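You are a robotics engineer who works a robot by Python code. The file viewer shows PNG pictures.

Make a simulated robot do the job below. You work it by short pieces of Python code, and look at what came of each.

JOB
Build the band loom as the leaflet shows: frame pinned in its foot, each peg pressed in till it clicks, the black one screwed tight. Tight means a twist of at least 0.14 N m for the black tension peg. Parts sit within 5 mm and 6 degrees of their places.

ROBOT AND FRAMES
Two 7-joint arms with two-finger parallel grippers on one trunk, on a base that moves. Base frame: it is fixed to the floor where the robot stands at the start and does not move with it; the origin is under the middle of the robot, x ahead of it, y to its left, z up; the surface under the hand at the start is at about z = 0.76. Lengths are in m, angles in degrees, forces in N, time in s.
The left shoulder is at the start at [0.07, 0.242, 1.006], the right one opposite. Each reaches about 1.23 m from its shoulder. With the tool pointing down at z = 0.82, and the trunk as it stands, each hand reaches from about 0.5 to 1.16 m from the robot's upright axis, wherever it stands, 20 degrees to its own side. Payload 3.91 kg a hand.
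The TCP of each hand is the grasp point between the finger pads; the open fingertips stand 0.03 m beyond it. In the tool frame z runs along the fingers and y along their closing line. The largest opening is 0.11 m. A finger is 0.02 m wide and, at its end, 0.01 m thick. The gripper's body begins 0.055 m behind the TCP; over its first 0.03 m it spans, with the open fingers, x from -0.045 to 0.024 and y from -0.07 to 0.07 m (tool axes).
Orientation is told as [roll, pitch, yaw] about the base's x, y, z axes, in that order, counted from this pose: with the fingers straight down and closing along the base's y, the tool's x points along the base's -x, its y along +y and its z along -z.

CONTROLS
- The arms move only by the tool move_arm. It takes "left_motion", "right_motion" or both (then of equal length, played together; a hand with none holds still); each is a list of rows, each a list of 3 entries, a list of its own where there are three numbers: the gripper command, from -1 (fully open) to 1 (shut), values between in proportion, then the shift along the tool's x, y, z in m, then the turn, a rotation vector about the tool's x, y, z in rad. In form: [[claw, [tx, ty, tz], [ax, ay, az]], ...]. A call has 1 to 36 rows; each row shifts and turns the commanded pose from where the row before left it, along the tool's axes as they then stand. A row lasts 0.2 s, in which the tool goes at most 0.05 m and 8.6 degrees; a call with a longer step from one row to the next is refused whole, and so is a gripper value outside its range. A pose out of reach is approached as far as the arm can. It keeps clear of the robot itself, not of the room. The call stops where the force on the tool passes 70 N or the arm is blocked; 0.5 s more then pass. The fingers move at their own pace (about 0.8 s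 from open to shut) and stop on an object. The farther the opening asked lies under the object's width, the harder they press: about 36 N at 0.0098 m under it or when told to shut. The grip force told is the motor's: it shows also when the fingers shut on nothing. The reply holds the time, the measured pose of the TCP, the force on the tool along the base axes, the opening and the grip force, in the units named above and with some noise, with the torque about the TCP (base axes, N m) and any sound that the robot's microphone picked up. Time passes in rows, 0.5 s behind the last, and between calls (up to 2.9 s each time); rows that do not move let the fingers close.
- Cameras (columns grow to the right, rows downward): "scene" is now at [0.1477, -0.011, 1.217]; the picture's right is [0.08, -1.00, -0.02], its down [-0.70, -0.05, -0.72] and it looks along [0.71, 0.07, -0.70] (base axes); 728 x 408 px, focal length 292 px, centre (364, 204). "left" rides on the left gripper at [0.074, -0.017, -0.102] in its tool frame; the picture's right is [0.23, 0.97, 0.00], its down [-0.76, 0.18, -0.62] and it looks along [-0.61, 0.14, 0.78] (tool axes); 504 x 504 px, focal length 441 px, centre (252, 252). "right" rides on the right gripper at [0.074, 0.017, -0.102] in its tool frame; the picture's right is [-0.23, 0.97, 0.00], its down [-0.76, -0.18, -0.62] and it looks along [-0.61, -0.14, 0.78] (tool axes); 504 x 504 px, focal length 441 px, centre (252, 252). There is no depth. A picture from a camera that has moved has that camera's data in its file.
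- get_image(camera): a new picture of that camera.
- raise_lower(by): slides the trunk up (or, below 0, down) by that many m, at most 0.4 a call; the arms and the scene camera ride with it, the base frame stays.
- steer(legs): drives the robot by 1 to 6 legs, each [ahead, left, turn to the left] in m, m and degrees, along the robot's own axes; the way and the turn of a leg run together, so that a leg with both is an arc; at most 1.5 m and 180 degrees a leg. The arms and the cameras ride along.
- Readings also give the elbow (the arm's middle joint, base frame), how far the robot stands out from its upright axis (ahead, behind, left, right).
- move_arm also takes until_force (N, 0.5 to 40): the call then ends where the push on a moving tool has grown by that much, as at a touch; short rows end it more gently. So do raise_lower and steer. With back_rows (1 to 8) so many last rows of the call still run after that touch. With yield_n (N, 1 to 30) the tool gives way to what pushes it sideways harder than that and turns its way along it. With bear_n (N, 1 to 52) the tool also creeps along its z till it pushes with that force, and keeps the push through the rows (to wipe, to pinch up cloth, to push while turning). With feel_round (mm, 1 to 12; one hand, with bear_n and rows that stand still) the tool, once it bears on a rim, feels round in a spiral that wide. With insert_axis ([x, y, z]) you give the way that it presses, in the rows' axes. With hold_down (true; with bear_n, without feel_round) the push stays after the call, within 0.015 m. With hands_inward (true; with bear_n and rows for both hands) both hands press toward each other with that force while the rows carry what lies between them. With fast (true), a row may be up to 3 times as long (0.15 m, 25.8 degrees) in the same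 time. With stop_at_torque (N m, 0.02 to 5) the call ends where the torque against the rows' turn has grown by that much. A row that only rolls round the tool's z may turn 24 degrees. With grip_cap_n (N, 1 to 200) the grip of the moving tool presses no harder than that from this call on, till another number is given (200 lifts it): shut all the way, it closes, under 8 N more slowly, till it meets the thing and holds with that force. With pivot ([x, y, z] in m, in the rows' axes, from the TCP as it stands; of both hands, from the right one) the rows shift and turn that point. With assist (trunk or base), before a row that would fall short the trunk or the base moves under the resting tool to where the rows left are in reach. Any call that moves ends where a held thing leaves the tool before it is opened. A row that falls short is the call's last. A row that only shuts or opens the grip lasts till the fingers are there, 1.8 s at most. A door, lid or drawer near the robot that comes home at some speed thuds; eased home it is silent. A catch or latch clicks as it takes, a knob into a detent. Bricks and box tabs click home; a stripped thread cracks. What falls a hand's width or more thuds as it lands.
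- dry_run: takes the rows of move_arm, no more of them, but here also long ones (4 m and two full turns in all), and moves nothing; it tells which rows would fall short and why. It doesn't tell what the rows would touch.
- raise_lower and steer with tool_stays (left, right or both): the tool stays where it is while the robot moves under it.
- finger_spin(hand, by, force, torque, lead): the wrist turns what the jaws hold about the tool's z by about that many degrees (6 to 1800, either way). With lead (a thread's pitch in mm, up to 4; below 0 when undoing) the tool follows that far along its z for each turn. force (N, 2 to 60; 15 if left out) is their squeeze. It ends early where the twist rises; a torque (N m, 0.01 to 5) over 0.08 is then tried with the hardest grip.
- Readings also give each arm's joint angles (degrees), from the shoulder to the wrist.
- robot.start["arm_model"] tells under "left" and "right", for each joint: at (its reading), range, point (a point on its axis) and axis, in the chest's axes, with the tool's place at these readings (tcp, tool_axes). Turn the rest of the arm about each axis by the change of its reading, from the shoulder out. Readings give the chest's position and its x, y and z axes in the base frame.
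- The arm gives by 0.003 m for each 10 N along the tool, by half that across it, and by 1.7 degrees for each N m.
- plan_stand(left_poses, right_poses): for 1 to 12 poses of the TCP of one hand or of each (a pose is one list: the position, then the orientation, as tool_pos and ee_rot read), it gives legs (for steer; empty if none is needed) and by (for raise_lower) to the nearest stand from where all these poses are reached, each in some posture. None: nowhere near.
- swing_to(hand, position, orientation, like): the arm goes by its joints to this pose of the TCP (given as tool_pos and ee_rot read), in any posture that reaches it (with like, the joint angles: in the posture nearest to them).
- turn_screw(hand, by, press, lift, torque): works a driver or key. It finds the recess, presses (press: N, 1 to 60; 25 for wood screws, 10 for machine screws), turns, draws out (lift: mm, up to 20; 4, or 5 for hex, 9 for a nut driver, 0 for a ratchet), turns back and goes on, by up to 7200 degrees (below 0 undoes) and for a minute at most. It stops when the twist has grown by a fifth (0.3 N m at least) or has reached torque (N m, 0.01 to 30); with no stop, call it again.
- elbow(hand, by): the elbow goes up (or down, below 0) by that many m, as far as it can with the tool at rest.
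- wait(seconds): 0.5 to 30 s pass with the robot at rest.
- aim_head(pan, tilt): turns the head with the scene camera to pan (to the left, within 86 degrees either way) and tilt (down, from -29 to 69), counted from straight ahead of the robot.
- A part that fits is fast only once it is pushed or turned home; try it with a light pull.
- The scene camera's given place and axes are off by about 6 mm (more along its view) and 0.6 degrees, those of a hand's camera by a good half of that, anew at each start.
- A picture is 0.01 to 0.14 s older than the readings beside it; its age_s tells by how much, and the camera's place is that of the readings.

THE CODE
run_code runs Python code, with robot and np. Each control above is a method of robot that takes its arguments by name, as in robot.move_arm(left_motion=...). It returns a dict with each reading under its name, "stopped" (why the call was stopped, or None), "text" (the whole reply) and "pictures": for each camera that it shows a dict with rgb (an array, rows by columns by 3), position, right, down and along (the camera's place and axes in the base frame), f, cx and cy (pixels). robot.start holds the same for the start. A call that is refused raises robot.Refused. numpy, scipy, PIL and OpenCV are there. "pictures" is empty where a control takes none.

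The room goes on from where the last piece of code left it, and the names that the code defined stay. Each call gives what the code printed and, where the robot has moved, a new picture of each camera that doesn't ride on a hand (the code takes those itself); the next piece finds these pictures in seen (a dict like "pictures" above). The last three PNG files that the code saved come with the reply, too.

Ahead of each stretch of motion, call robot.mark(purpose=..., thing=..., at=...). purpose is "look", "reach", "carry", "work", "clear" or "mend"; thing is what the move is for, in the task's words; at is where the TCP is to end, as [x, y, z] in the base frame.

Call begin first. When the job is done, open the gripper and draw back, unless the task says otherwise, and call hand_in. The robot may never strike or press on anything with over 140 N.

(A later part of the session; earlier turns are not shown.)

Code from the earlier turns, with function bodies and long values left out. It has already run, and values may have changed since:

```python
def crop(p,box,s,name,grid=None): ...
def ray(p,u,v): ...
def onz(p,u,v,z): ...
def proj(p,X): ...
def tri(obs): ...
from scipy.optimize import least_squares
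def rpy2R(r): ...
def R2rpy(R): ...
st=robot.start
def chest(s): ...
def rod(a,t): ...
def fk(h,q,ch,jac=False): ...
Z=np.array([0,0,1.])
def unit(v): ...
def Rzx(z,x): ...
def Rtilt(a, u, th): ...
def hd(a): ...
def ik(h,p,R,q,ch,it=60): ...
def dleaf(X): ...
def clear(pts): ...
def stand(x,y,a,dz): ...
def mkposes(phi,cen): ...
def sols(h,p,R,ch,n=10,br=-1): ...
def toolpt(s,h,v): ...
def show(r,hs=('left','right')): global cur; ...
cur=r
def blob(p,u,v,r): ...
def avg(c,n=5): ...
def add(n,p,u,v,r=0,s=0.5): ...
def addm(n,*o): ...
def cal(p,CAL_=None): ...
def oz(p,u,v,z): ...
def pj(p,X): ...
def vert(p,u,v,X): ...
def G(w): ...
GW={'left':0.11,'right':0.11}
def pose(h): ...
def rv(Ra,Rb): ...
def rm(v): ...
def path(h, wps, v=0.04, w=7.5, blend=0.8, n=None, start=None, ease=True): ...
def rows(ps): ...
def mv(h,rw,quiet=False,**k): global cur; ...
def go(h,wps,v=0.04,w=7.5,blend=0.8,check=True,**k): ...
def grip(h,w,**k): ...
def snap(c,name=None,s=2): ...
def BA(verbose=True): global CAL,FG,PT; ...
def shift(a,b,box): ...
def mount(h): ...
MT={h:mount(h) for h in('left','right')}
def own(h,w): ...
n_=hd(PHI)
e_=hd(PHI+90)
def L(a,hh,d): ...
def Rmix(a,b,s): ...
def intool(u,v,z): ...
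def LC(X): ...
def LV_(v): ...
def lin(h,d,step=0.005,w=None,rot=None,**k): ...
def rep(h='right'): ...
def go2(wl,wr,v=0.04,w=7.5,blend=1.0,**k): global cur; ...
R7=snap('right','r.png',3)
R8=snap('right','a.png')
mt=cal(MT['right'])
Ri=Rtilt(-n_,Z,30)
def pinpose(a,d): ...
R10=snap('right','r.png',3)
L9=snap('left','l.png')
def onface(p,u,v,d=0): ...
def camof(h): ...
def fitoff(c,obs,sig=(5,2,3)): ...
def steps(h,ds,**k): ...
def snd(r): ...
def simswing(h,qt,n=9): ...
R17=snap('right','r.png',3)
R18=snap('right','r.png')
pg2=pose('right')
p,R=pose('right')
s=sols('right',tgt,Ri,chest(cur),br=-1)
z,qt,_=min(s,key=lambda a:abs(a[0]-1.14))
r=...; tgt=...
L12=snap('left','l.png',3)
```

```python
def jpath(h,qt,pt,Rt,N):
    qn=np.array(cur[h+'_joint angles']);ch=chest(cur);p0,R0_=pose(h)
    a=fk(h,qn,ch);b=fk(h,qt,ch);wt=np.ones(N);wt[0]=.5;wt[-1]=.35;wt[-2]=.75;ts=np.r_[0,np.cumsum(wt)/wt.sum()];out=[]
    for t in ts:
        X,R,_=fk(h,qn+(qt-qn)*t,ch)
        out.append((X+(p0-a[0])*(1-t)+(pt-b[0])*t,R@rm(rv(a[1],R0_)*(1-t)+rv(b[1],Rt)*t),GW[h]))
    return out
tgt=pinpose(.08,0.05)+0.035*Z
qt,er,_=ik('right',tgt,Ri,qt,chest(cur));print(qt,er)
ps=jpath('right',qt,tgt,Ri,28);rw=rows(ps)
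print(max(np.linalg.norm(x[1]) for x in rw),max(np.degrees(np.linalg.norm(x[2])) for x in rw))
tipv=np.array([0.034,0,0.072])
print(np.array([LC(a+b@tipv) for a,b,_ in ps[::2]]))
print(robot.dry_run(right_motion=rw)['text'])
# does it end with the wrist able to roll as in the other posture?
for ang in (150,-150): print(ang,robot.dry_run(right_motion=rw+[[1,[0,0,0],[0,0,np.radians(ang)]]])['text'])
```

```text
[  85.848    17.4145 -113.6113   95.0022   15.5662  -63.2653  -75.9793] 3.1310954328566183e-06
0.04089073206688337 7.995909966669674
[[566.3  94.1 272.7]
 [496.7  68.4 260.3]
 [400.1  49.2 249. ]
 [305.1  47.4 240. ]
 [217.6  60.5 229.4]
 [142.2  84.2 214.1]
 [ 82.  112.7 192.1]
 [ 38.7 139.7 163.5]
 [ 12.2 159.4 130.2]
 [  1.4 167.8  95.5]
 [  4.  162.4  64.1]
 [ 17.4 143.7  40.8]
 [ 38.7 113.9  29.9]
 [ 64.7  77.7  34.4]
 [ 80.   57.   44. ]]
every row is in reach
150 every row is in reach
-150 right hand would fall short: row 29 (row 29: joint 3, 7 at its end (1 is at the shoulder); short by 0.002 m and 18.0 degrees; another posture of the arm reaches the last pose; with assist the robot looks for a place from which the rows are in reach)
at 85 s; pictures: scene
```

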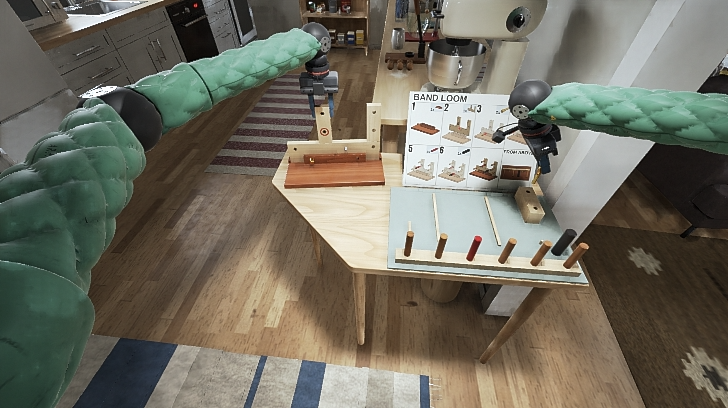

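```python
tgt=pinpose(.08,0.07)+0.045*Z
qt,er,_=ik('right',tgt,Ri,qt,chest(cur))
ps=jpath('right',qt,tgt,Ri,28);ps+=path('right',[(pinpose(.08,0.035)+0.004*Z,Ri)],v=0.015,start=(tgt,Ri),ease=False)[1:]
rw=rows(ps);print(robot.dry_run(right_motion=rw+[[1,[0,0,0],[0,0,np.radians(150)]]])['text'])
r=mv('right',rw);rep()
R21=snap('right','r.png',3);L12=snap('left');crop(L12,(320,100,480,260),7,'a.png',10)
```

```text
every row is in reach
t 93.2 stopped: None
  right p [0.7182, 0.2383, 0.8132] rot [0.1, 60.0, -172.1] F [0.0, -0.6, -0.6] T [0.0, 0.03, 0.01] w 0.0145 g 36.0 q [91.6, 12.1, -125.3, 91.1, 17.2, -58.4, -65.0] el [0.4244, -0.1766, 1.1971]
  * left_still pressing with 22
  * right joints allow a turn about the tool's z of [280.0, -130.0]
   loom [ 82.4  32.2 107. ] F [ 0.59 -0.6   0.08] T [-0.03  0.01 -0.  ]
at 93 s; pictures: scene, r.png, a.png
```

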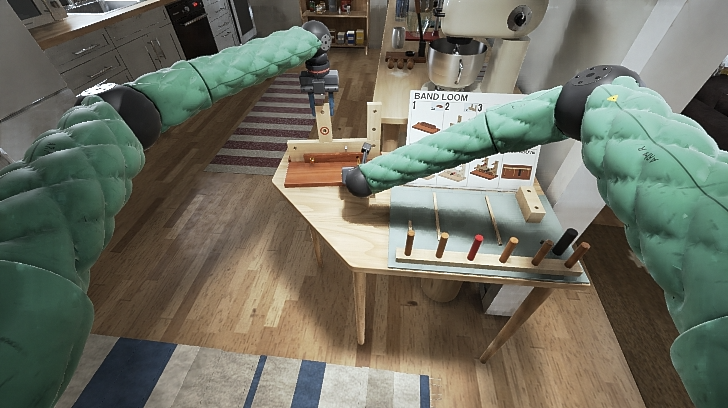

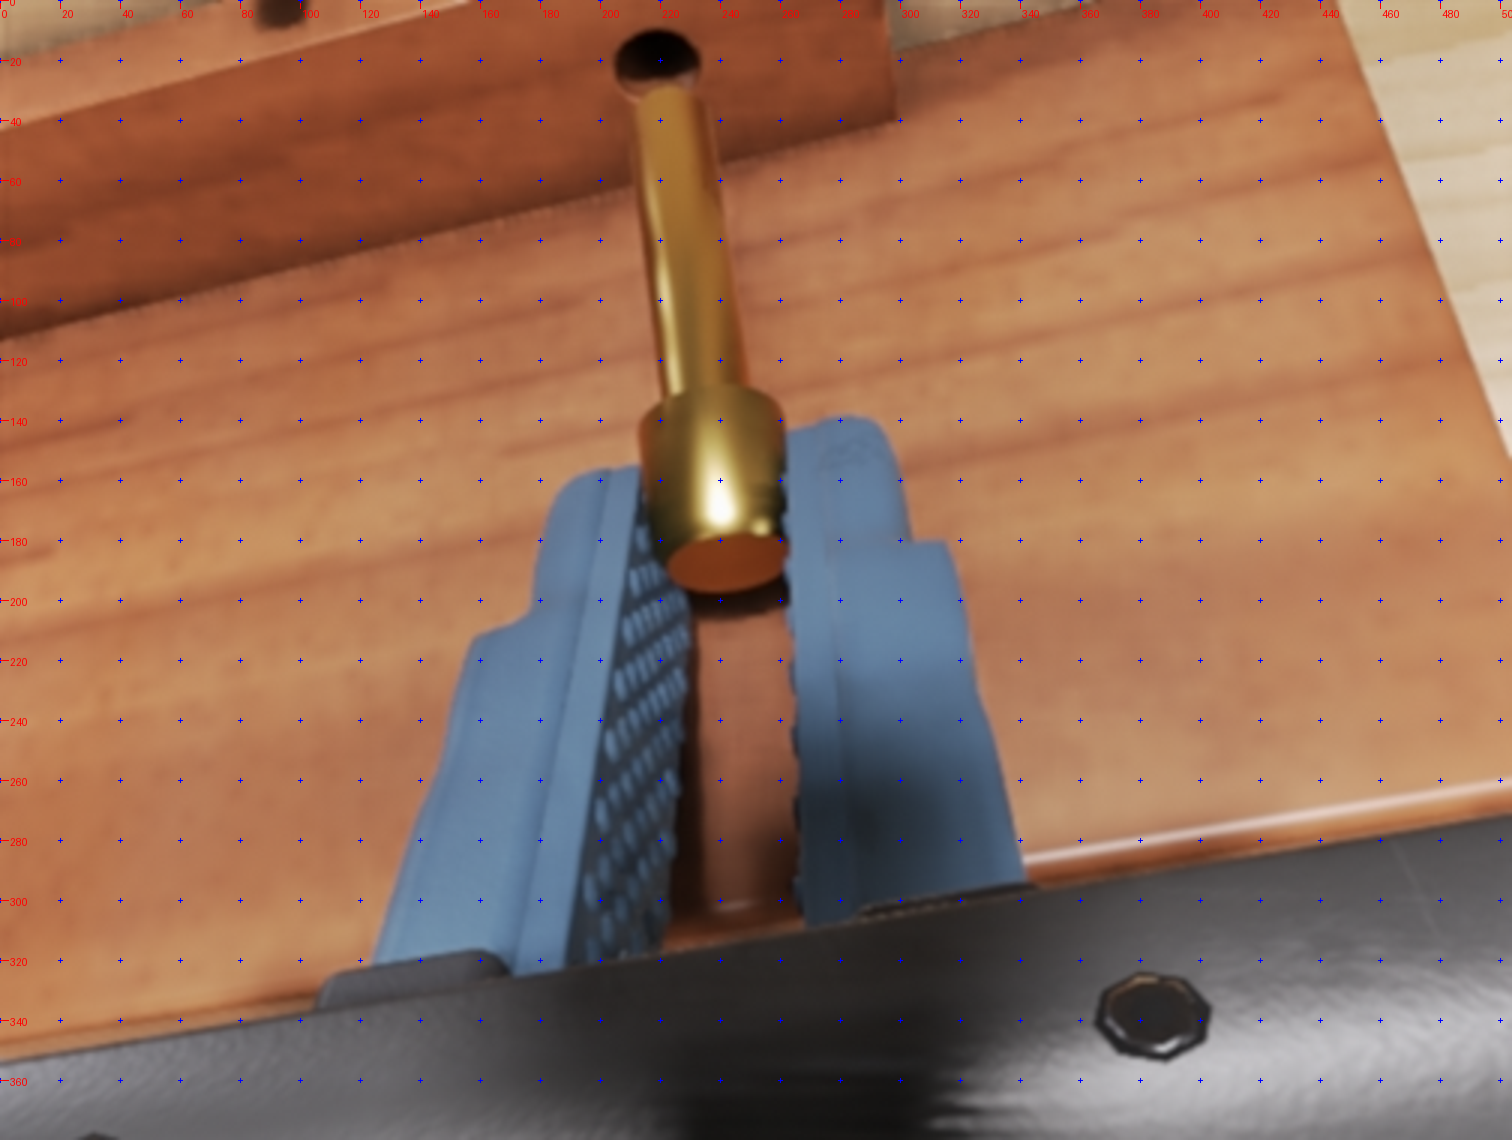

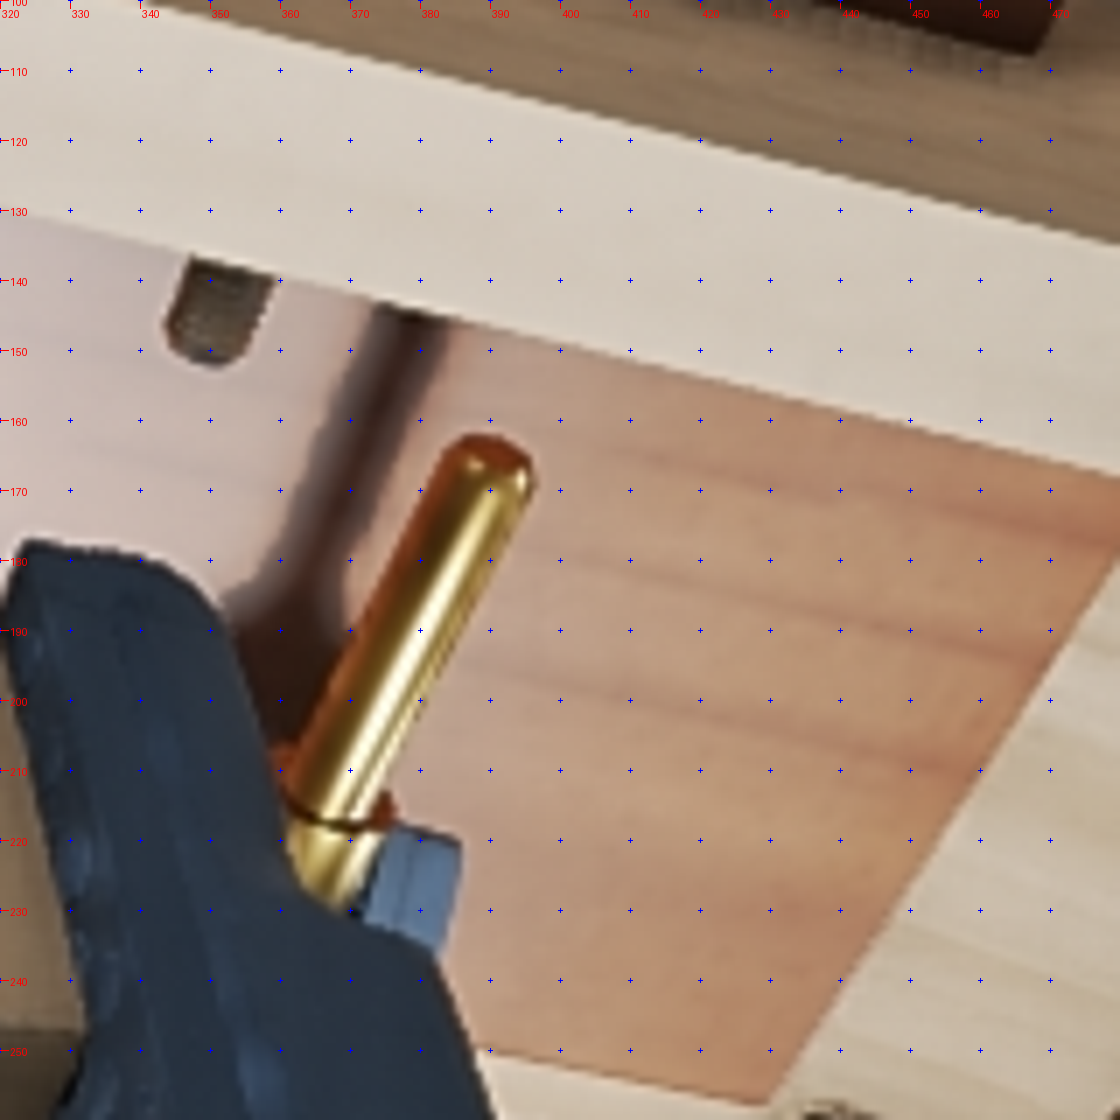

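```python
p,R=pose('right')
A,ra=tri([(cal(R21),223.3,37.5),(cal(L12),390,165)]);B,rb=tri([(cal(R21),237.7,143),(cal(L12),367,212.5)])
print(LC(A),ra,LC(B),rb,R.T@(A-p),R.T@(B-p))
A1,ra=tri([(cal(R10),228.5,55),(cal(L9),164.3,94.5)]);print('pin1 tip',LC(A1),ra)
def circ(c,ax,r,n=48):
    a=unit(np.cross(ax,[0.1,0.9,0.3]));b=np.cross(ax,a);t=np.linspace(0,2*np.pi,n,endpoint=False);return c+r*(np.outer(np.cos(t),a)+np.outer(np.sin(t),b))
def feats(x):
    ax=np.array([np.sin(np.radians(x[2])),0,np.cos(np.radians(x[2]))]);top=np.array([x[0],0,x[1]])/1000
    f=lambda a,r:min(proj(mt,q)[1] for q in circ(top+a*ax,ax,r))
    return np.array([proj(mt,top)[1],f(.017,.0075),min(f(.0595,.004),f(.0585,.005))])
x1=np.array([-1.2,18.4,30.3]);print(feats(x1),[196.5,139.3,46])
t2=pg2[1].T@(np.array([0.6511,-0.3192,0.8264])-pg2[0]);print(t2)
bias=np.array([196.5,139.3,46])-feats(x1)
s=least_squares(lambda x:np.r_[(feats(x)+bias-[187,128,28.5])/.5,(x[:2]-t2[[0,2]]*1000)/0.8],x1);print(s.x,s.fun)
print('hole',LC(onface(R21,219,21.5,.0123)),LC(onface(R21,299,40,.0123)),LC(onface(R21,0,114,.0123)),LC(onface(R21,0,44,.0123)))
print('bottom line',LC(oz(R21,299,40,.781)),LC(oz(R21,0,114,.781)),'front edge',LC(oz(R21,342,288,.781)),LC(oz(R21,503,261,.781)))
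```

```text
[82.2 27.5 32.3] [array([-1.1,  1. ]), array([ 0.8, -0. ])] [82.5 24.4 74.6] [array([-0.3,  0.3]), array([ 0.2, -0.1])] [ 0.0332 -0.0004  0.067 ] [0.0094 0.     0.0319]
pin1 tip [-77.3  22.1  23. ] [array([-2.2,  0.4]), array([1.2, 0.2])]
[195.6206 135.9422  42.9162] [196.5, 139.3, 46]
[-0.0006 -0.0006  0.0209]
[ 0.8769 21.078  34.8538] [-0.9505  1.3402 -0.1122  1.7865  0.2015]
hole [80.2 17.7 12.3] [109.7  -0.9  12.3] [-29.7   0.3  12.3] [-2.9 33.2 12.3]
bottom line [109.7   0.   13.2] [-30.   0.  12.] front edge [106.8   0.  120.9] [156.4   0.  121. ]
at 93 s; pictures: none, as the robot has not moved
```

```python
robot.mark(purpose='work',thing='frame (hold it down in its foot)',at=cur['left_tool_pos'])
r=mv('left',[[1,[0,0,0],[0,0,0]]]*2,bear_n=40,hold_down=True);rep('left')
TIP2=np.array([0.0337,0,0.068]);Ri2=Rtilt(-n_,Z,34.3)
robot.mark(purpose='work',thing='second pin',at=(L(.0802,.018,-.030)-Ri2@TIP2).tolist())
r=go('right',[(L(.0802,.0182,.0165)-Ri2@TIP2,Ri2)],v=0.008,w=2);rep()
p,R=pose('right');print('tip',LC(p+R@TIP2))
R22=snap('right');crop(R22,(170,0,320,100),9,'a.png',10);L13=snap('left','l.png');print(shift(L12,L13,(220,160,300,240)))
```

```text
t 94.0 stopped: None
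  left p [0.8197, 0.3639, 0.9806] rot [0.0, 0.4, -172.5] F [1.8, -1.0, 29.8] T [0.17, 0.09, -0.1] w 0.0446 g 35.6 q [84.3, 28.9, -82.1, 64.6, 82.7, -91.7, -137.2] el [0.3814, 0.6217, 1.1585]
  * left_mean force [1.88, -1.39, 28.77]
  * left_still pressing with 40
  * right_mean force [0.22, 0.04, -0.58]
  * left joints allow a turn about the tool's z of [30.0, -310.0]
   loom [-27.9 199.6 -11. ] F [ 1.24 29.8  -1.64] T [-0.07 -0.1  -0.18]
t 95.3 stopped: None
  right p [0.7345, 0.2428, 0.8111] rot [-0.2, 55.8, -172.3] F [0.4, 0.0, 0.0] T [0.0, -0.01, 0.02] w 0.0145 g 35.9 q [92.0, 11.2, -125.1, 87.9, 23.5, -54.3, -68.8] el [0.427, -0.169, 1.2018]
  * left_still pressing with 40
  * right joints allow a turn about the tool's z of [290.0, -120.0]
   loom [80.2 30.1 90.2] F [ 0.06  0.   -0.4 ] T [0.01 0.02 0.  ]
tip [80.3 19.8 15. ]
Traceback (most recent call last):
  File "code48", line 8, in <module>
    R22=snap('right');crop(R22,(170,0,320,100),9,'a.png',10);L13=snap('left','l.png');print(shift(L12,L13,(220,160,300,240)))
                                                                                            ~~~~~^^^^^^^^^^^^^^^^^^^^^^^^^^^
  File "code21", line 5, in shift
    M=np.eye(2,3,dtype=np.float32);_,M=cv2.findTransformECC(f(a),f(b),M,cv2.MOTION_TRANSLATION);return M[:,2]
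                                       ~~~~~~~~~~~~~~~~~~~~^^^^^^^^^^^^^^^^^^^^^^^^^^^^^^^^^^^^
cv2.error: OpenCV(4.12.0) /io/opencv/modules/video/src/ecc.cpp:589: error: (-7:Iterations do not converge) The algorithm stopped before its convergence. The correlation is going to be minimized. Images may be uncorrelated or non-overlapped in function 'findTransformECC'
at 95 s; pictures: scene, a.png, l.png
```

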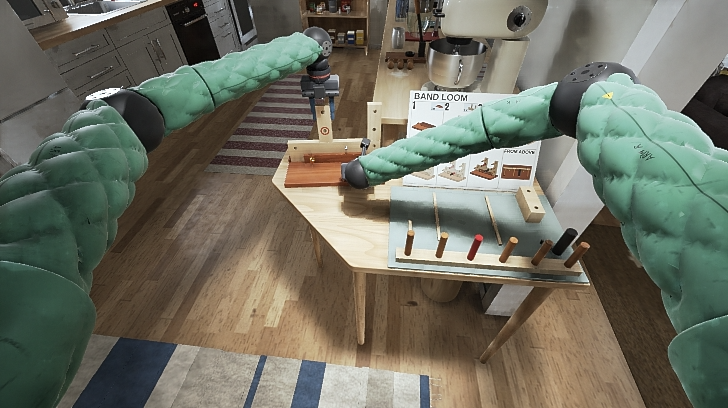

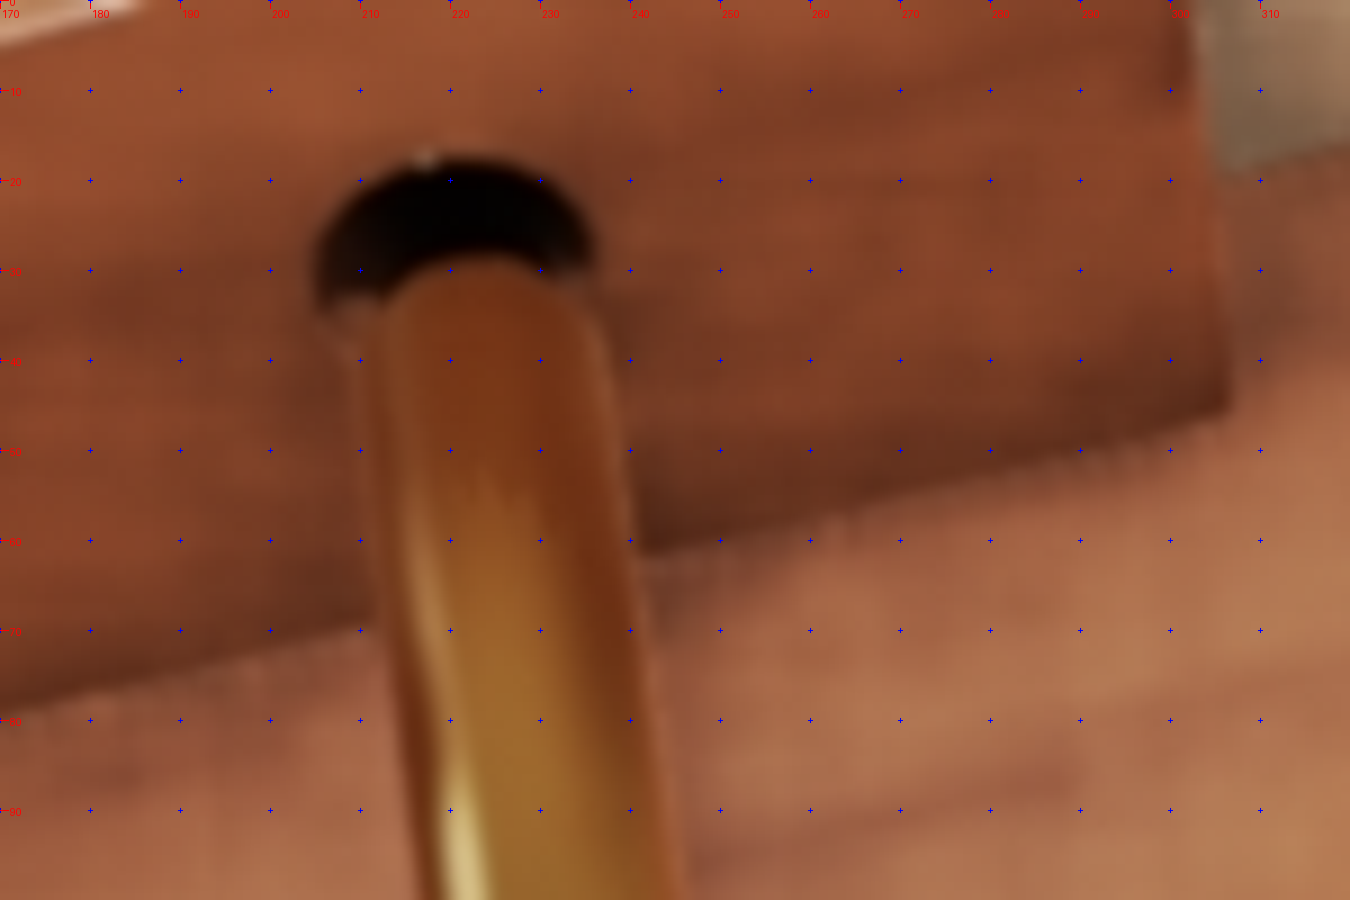

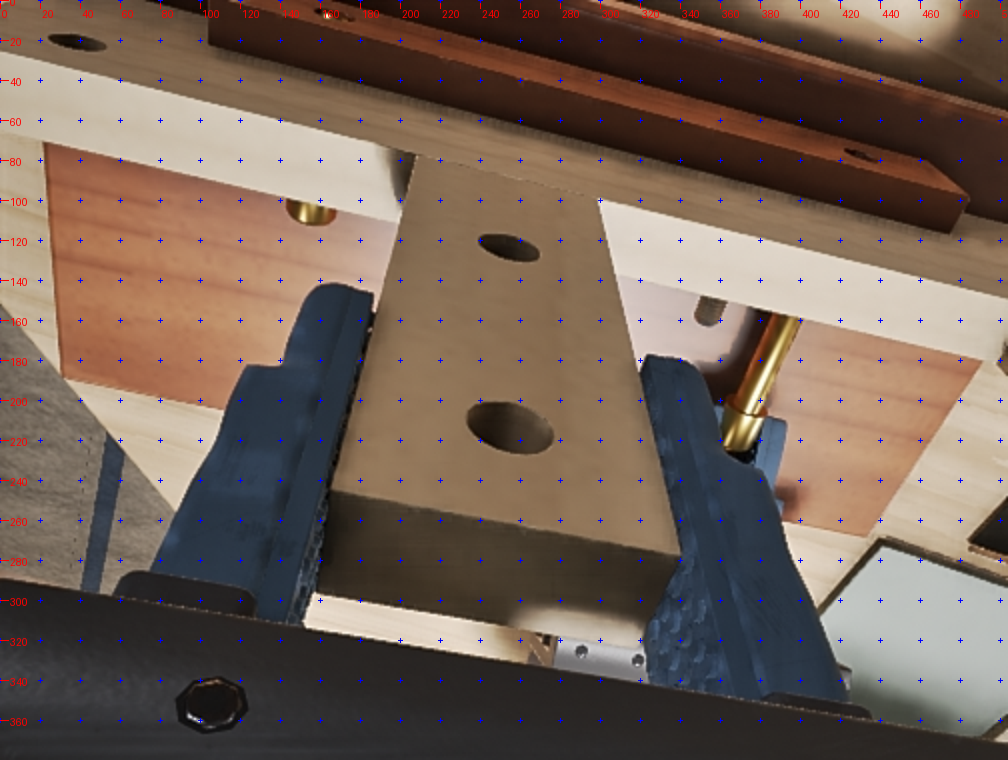

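```python
rep('left')
H=onface(R22,220.5,29,.0125);print(LC(H),LC(oz(R22,307,45.5,.781)),LC(R22['position']+R@(TIP2-MT['right']['position'])))
tip=(p+R@TIP2+R22['position']+R@(TIP2-MT['right']['position']))/2;d=H-tip;d-=n_*(d@n_);print(LV_(d*1000))
r=steps('right',[d]+[-0.003*n_]*16,until_force=9);rep();snd(r)
p,R=pose('right');print('tip',LC(p+R@TIP2))
R23=snap('right','r.png')
```

```text
loom [-26.4 191.1 -12.5] F [ 2.59 35.7  -0.44] T [-0.13 -0.09 -0.25]
[80.1 20.1 12.5] [109.7   0.   11. ] [80.7 18.9 16.2]
[-0.35  0.8   0.  ]
t 96.8 stopped: stopped in row 5 (right hand): the force on the tool changed by as much as was asked; the commanded pose now lies on the row's line, as far along as the tool got
  right p [0.7384, 0.2445, 0.811] rot [-0.2, 55.8, -172.4] F [-2.4, -0.6, 0.0] T [0.01, 0.03, 0.0] w 0.0145 g 36.2 q [91.9, 10.9, -124.9, 87.1, 23.8, -53.9, -69.2] el [0.4303, -0.1686, 1.198]
  * left_still pressing with 40
  * right joints allow a turn about the tool's z of [290.0, -120.0]
  * stopped in row 5 (right hand) the force on the tool changed by as much as was asked; the commanded pose now lies on the row's line, as far along as the tool got
   loom [79.  30.  86.1] F [0.26 0.   2.46] T [-0.03  0.   -0.01]
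   >> ["stopped in row 5 (right hand): the force on the tool changed by as much as was asked; the commanded pose now lies on the row's line, as far along as the tool got"]
tip [79.3 19.7 10.9]
at 97 s; pictures: scene, r.png
```

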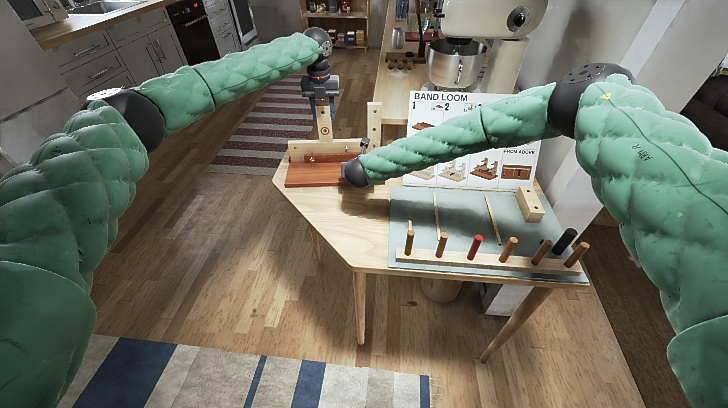

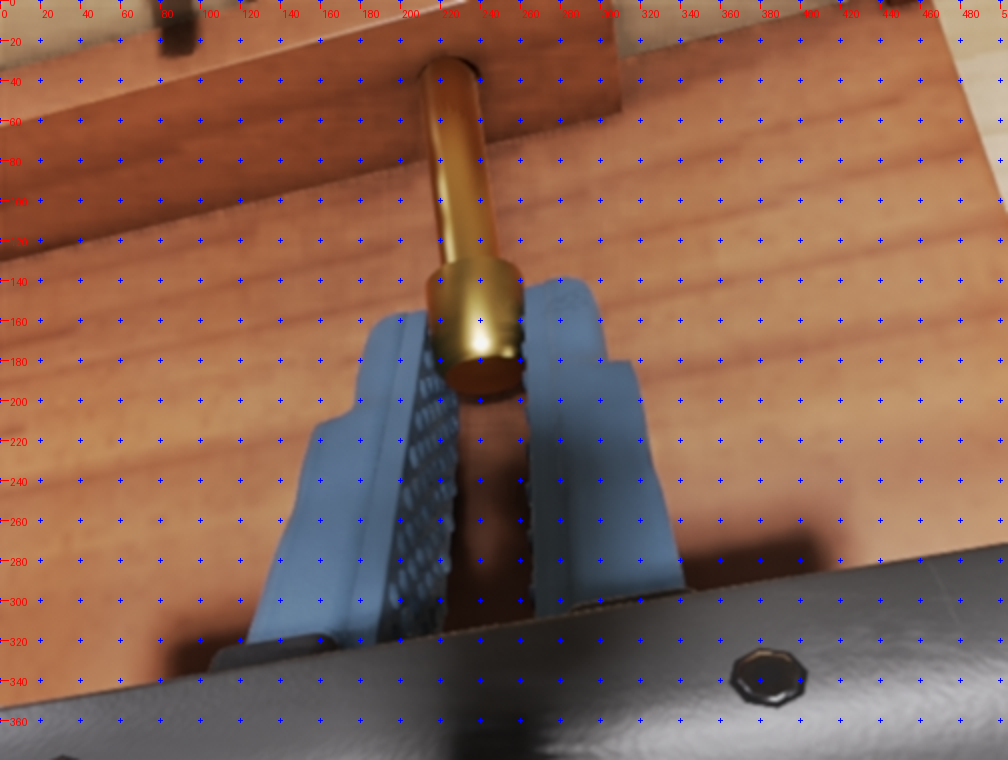

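```python
r=steps('right',[-0.0015*Z+0.0006*n_+0.0004*e_],quiet=True)
p,R=pose('right')
r=mv('right',[[1,[0,0,0],[0,0,0]]]*3,bear_n=12,feel_round=3,insert_axis=(R.T@-n_).tolist());rep();snd(r)
p,R=pose('right');print('tip',LC(p+R@TIP2));rep('left')
R24=snap('right','r.png')
```

```text
t 107.7 stopped: stopped in row 3 (left hand): the force on the tool passed its limit at 87 N (the readings are from after the stop); the commanded pose is now the measured one
  right p [0.781, 0.2499, 0.8073] rot [3.2, 55.4, -169.4] F [-1.7, -0.2, -1.3] T [0.03, 0.05, 0.03] w 0.0145 g 36.0 q [91.3, 8.8, -124.7, 80.5, 26.6, -50.7, -73.8] el [0.4292, -0.1467, 1.1954]
  * left_mean force [-0.44, -1.31, 40.14]
  * right_mean force [-4.71, -1.88, -1.0]
  * right joints allow a turn about the tool's z of [290.0, -120.0]
  * the right tool went since the first touch [0.0002, 0.0002, -0.0013]
  * stops so far 1, the hardest at 87 N
  * stopped in row 3 (left hand) the force on the tool passed its limit at 87 N (the readings are from after the stop); the commanded pose is now the measured one
   loom [79.6 26.3 43.2] F [-0.04 -1.3   1.71] T [-0.05  0.03 -0.04]
   >> ['the right tool went since the first touch: [0.0002, 0.0002, -0.0013]', 'stops so far: 1, the hardest at 87 N', 'stopped in row 3 (left hand): the force on the tool passed its limit at 87 N (the readings are from after the stop); the commanded pose is now the measured one']
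tip [ 80.   15.5 -31.9]
   loom [-27.3 188.5 -13.1] F [2.79 2.9  1.7 ] T [-0.14 -0.07  0.02]
at 108 s; hardest force stop 87 N; pictures: scene, r.png
```

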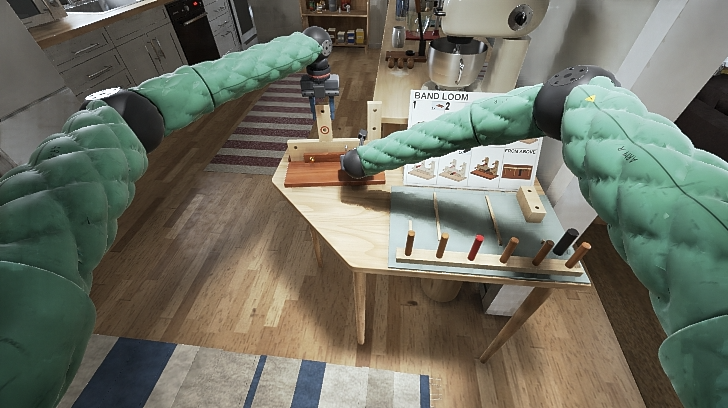

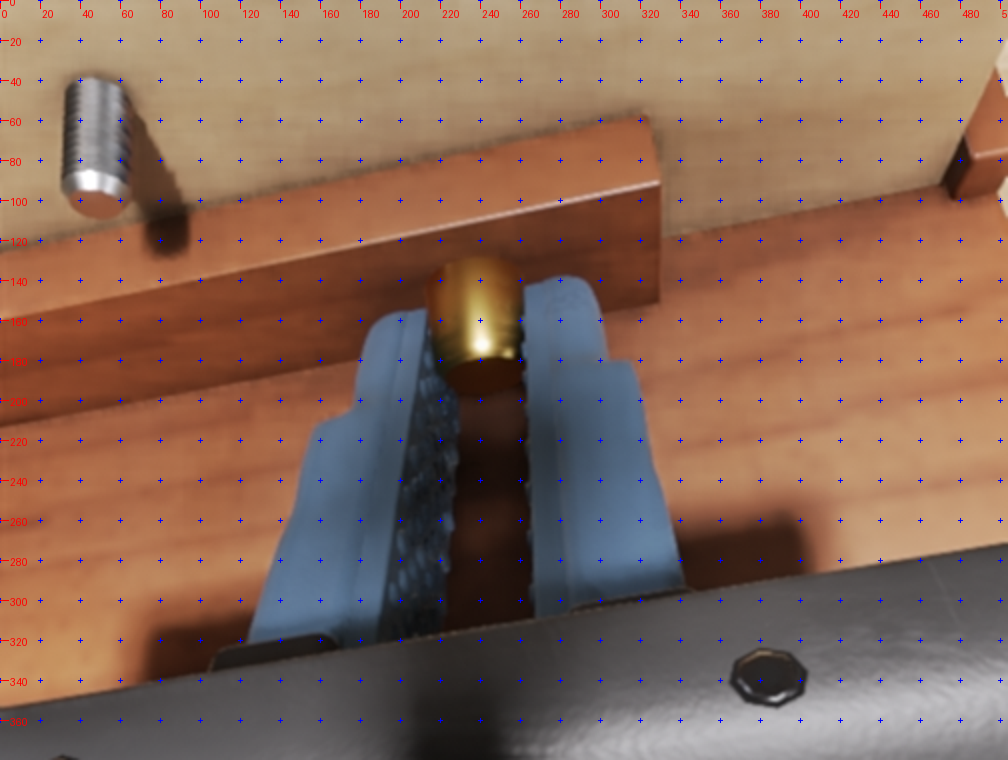

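```python
L14=snap('left','l.png')
robot.mark(purpose='work',thing='frame (hold it down in its foot)',at=cur['left_tool_pos'])
r=steps('left',[-0.003*Z,-0.0025*Z]);rep('left')
robot.mark(purpose='work',thing='second pin',at=cur['right_tool_pos'])
r=steps('right',[-0.002*n_]*3+[0*n_]*2);rep();snd(r);R25=snap('right')
r=steps('right',[0.003*n_]*3+[0*n_]*2);rep();snd(r);R26=snap('right','r.png');print(shift(R25,R26,(290,40,350,125)))
```

```text
t 108.5 stopped: None
  left p [0.8207, 0.3631, 0.9687] rot [0.0, 0.5, -172.6] F [-1.9, 0.4, 12.4] T [0.06, 0.1, -0.1] w 0.0449 g 35.7 q [83.5, 28.9, -81.8, 64.7, 82.1, -91.4, -137.3] el [0.3788, 0.623, 1.1551]
  * left joints allow a turn about the tool's z of [30.0, -310.0]
  * stops so far 1, the hardest at 87 N
   loom [-27.  187.7 -11.9] F [-0.66 12.4   1.83] T [-0.09 -0.1  -0.07]
t 109.6 stopped: None
  right p [0.7804, 0.2512, 0.8089] rot [3.2, 55.3, -169.4] F [-14.4, -4.0, 1.4] T [0.01, 0.1, -0.03] w 0.0145 g 35.9 q [91.2, 8.6, -124.7, 79.9, 27.1, -50.3, -74.3] el [0.4278, -0.1458, 1.1964]
  * left_mean force [0.38, 1.63, 12.17]
  * right_mean force [-13.61, -3.81, 0.92]
  * right joints allow a turn about the tool's z of [290.0, -120.0]
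  * stops so far 1, the hardest at 87 N
   loom [78.2 27.9 43.6] F [ 1.96  1.4  14.82] T [-0.1  -0.03 -0.02]
   >> ['stops so far: 1, the hardest at 87 N']
t 110.7 stopped: None
  right p [0.7775, 0.2484, 0.8081] rot [3.2, 55.6, -169.4] F [-0.4, -0.7, 0.1] T [-0.02, 0.04, -0.03] w 0.0145 g 36.1 q [91.2, 9.0, -124.6, 80.7, 26.4, -50.8, -73.8] el [0.4315, -0.1466, 1.1914]
  * left_mean force [-1.18, 0.69, 13.69]
  * right_mean force [-0.01, -0.21, -0.48]
  * right joints allow a turn about the tool's z of [290.0, -120.0]
  * stops so far 1, the hardest at 87 N
   loom [80.6 27.1 46.9] F [0.64 0.1  0.49] T [-0.04 -0.03  0.01]
   >> ['stops so far: 1, the hardest at 87 N']
[-0.9866 -1.8299]
at 111 s; pictures: scene, l.png, r.png
```

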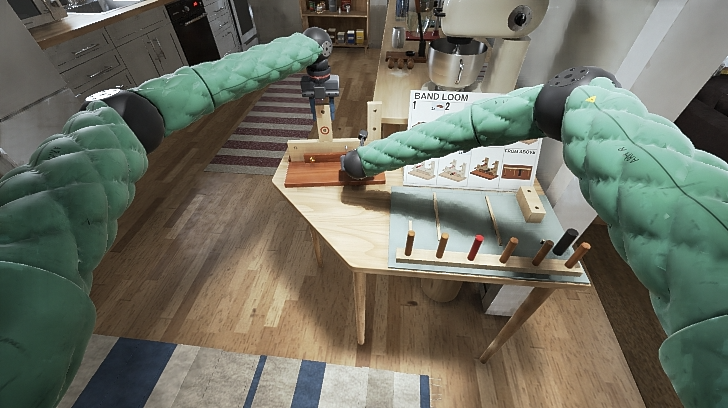

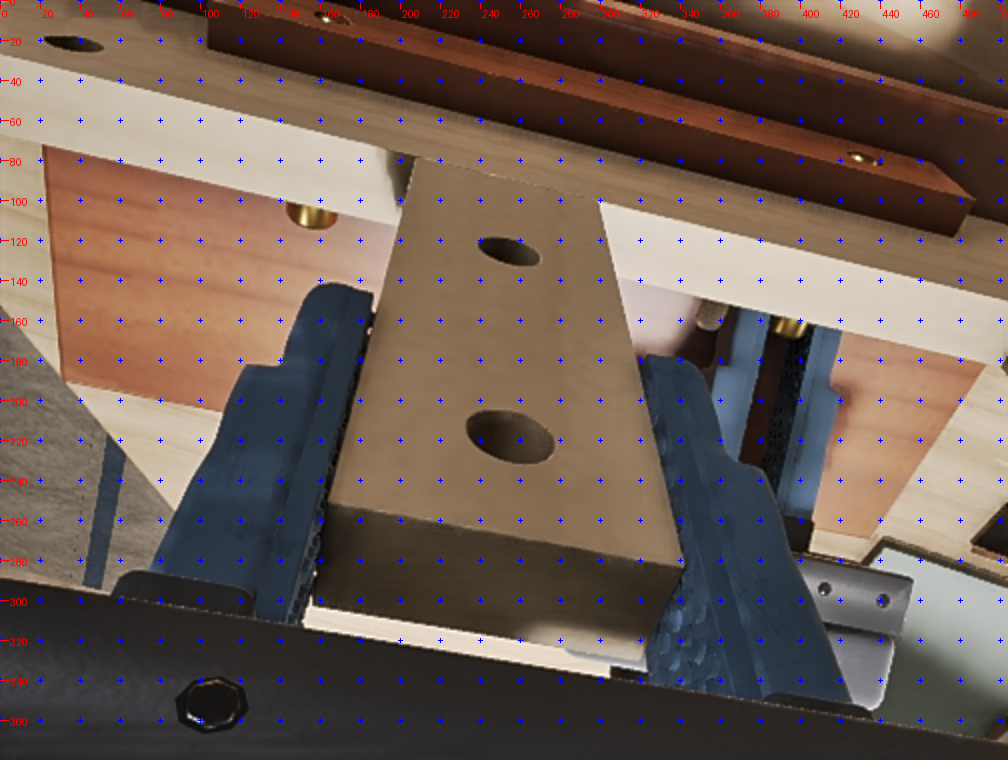

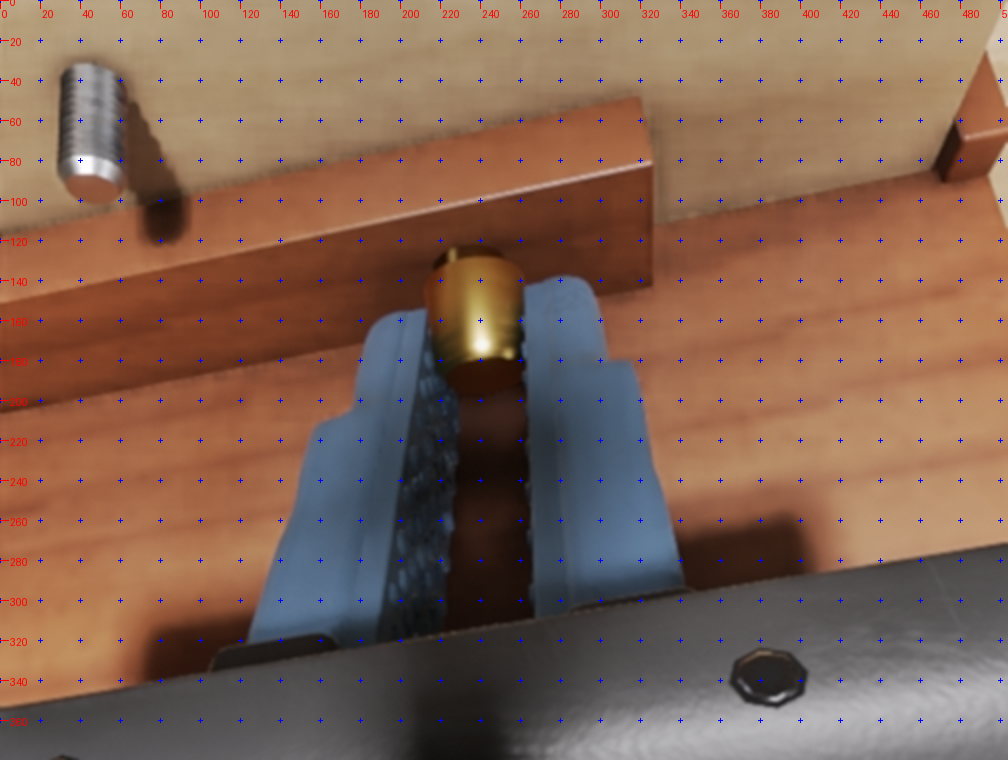

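```python
def both(dl,dr,**k):
    a=[[G(GW['left']),(pose('left')[1].T@np.array(d)).tolist(),[0,0,0]] for d in dl];b=[[G(GW['right']),(pose('right')[1].T@np.array(d)).tolist(),[0,0,0]] for d in dr]
    r=robot.move_arm(left_motion=a,right_motion=b,**k);show(r,());rep('left');rep();return r
_known=set(st.keys())|{'stops so far'}
def show(r,hs=('left','right')):
    global cur
    if 'left_tool_pos' in r: cur=r
    print('t',r.get('time'),'stopped:',r['stopped'])
    for h in hs: print(' ',h,'p',r[h+'_tool_pos'],'rot',r[h+'_ee_rot'],'F',r[h+'_force'],'w',r[h+'_gripper_width'],'g',r[h+'_finger_force'],'q',r[h+'_joint angles'],'el',r[h+'_elbow'])
    for k in r:
        if k not in _known and 'joints allow' not in k and not k.startswith('stopped in'): print('  *',k,r[k])
z0=0*Z
r=both([-0.003*Z,-0.002*Z,z0,z0,z0],[-0.003*n_]*3+[-0.002*n_,-0.001*n_])
r=steps('right',[0.004*n_,0.003*n_]);rep()
robot.mark(purpose='clear',thing='second pin',at=(pose('right')[0]+0.04*n_+0.03*Z).tolist())
grip('right',0.032);rep();R27=snap('right','a.png')
Rpk=rpy2R([0,0,-172])
p,R=pose('right');pk=np.r_[PT['peg1'][:2],0.845]
robot.mark(purpose='reach',thing='first wooden peg',at=pk.tolist())
r=go('right',[(p+0.04*n_+0.03*Z,R),(pk+[0.05,0.03,0.10],Rmix(R,Rpk,.9),0.045),(pk+0.07*Z,Rpk)],blend=1.3)
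R28=snap('right','r.png',3);print(pj(R28,PT['peg1']),pj(R28,PT['peg2']));L15=snap('left','l.png')
```

```text
t 111.9 stopped: None
   loom [-27.5 187.4 -13.1] F [-2.85 22.2  -1.31] T [-0.09  0.28 -0.25]
   loom [78.9 27.4 41.3] F [ 3.46  1.4  17.05] T [-0.08 -0.08  0.01]
t 112.8 stopped: None
  right p [0.7822, 0.2504, 0.8083] rot [3.2, 55.5, -169.4] F [-0.4, 0.2, -0.3] w 0.0145 g 35.9 q [91.0, 8.7, -124.5, 79.8, 26.7, -50.4, -74.3] el [0.4281, -0.1428, 1.1923]
   loom [79.3 27.3 41.9] F [-0.25 -0.3   0.37] T [-0.    0.    0.01]
t 113.3 stopped: None
  right p [0.782, 0.25, 0.8079] rot [3.2, 55.5, -169.3] F [0.7, -0.5, 0.1] w 0.0324 g 0.0 q [90.9, 8.7, -124.5, 79.8, 26.7, -50.4, -74.4] el [0.4282, -0.1463, 1.1898]
  * left_mean force [0.59, 1.74, 21.56]
  * right_mean force [0.31, -0.02, -0.14]
   loom [79.7 26.9 42.2] F [ 0.59  0.1  -0.62] T [ 0.02 -0.01  0.01]
t 116.4 stopped: None
  right p [0.4186, 0.0847, 0.9175] rot [-0.5, 0.0, -171.8] F [1.1, -0.6, 0.5] w 0.0454 g 0.0 q [109.9, 31.9, -124.1, 123.8, 91.5, -61.1, -101.8] el [0.3459, -0.3545, 1.3465]
[244.7595 154.9323] [470.3072 140.8547]
at 116 s; pictures: scene, a.png, r.png, l.png
```

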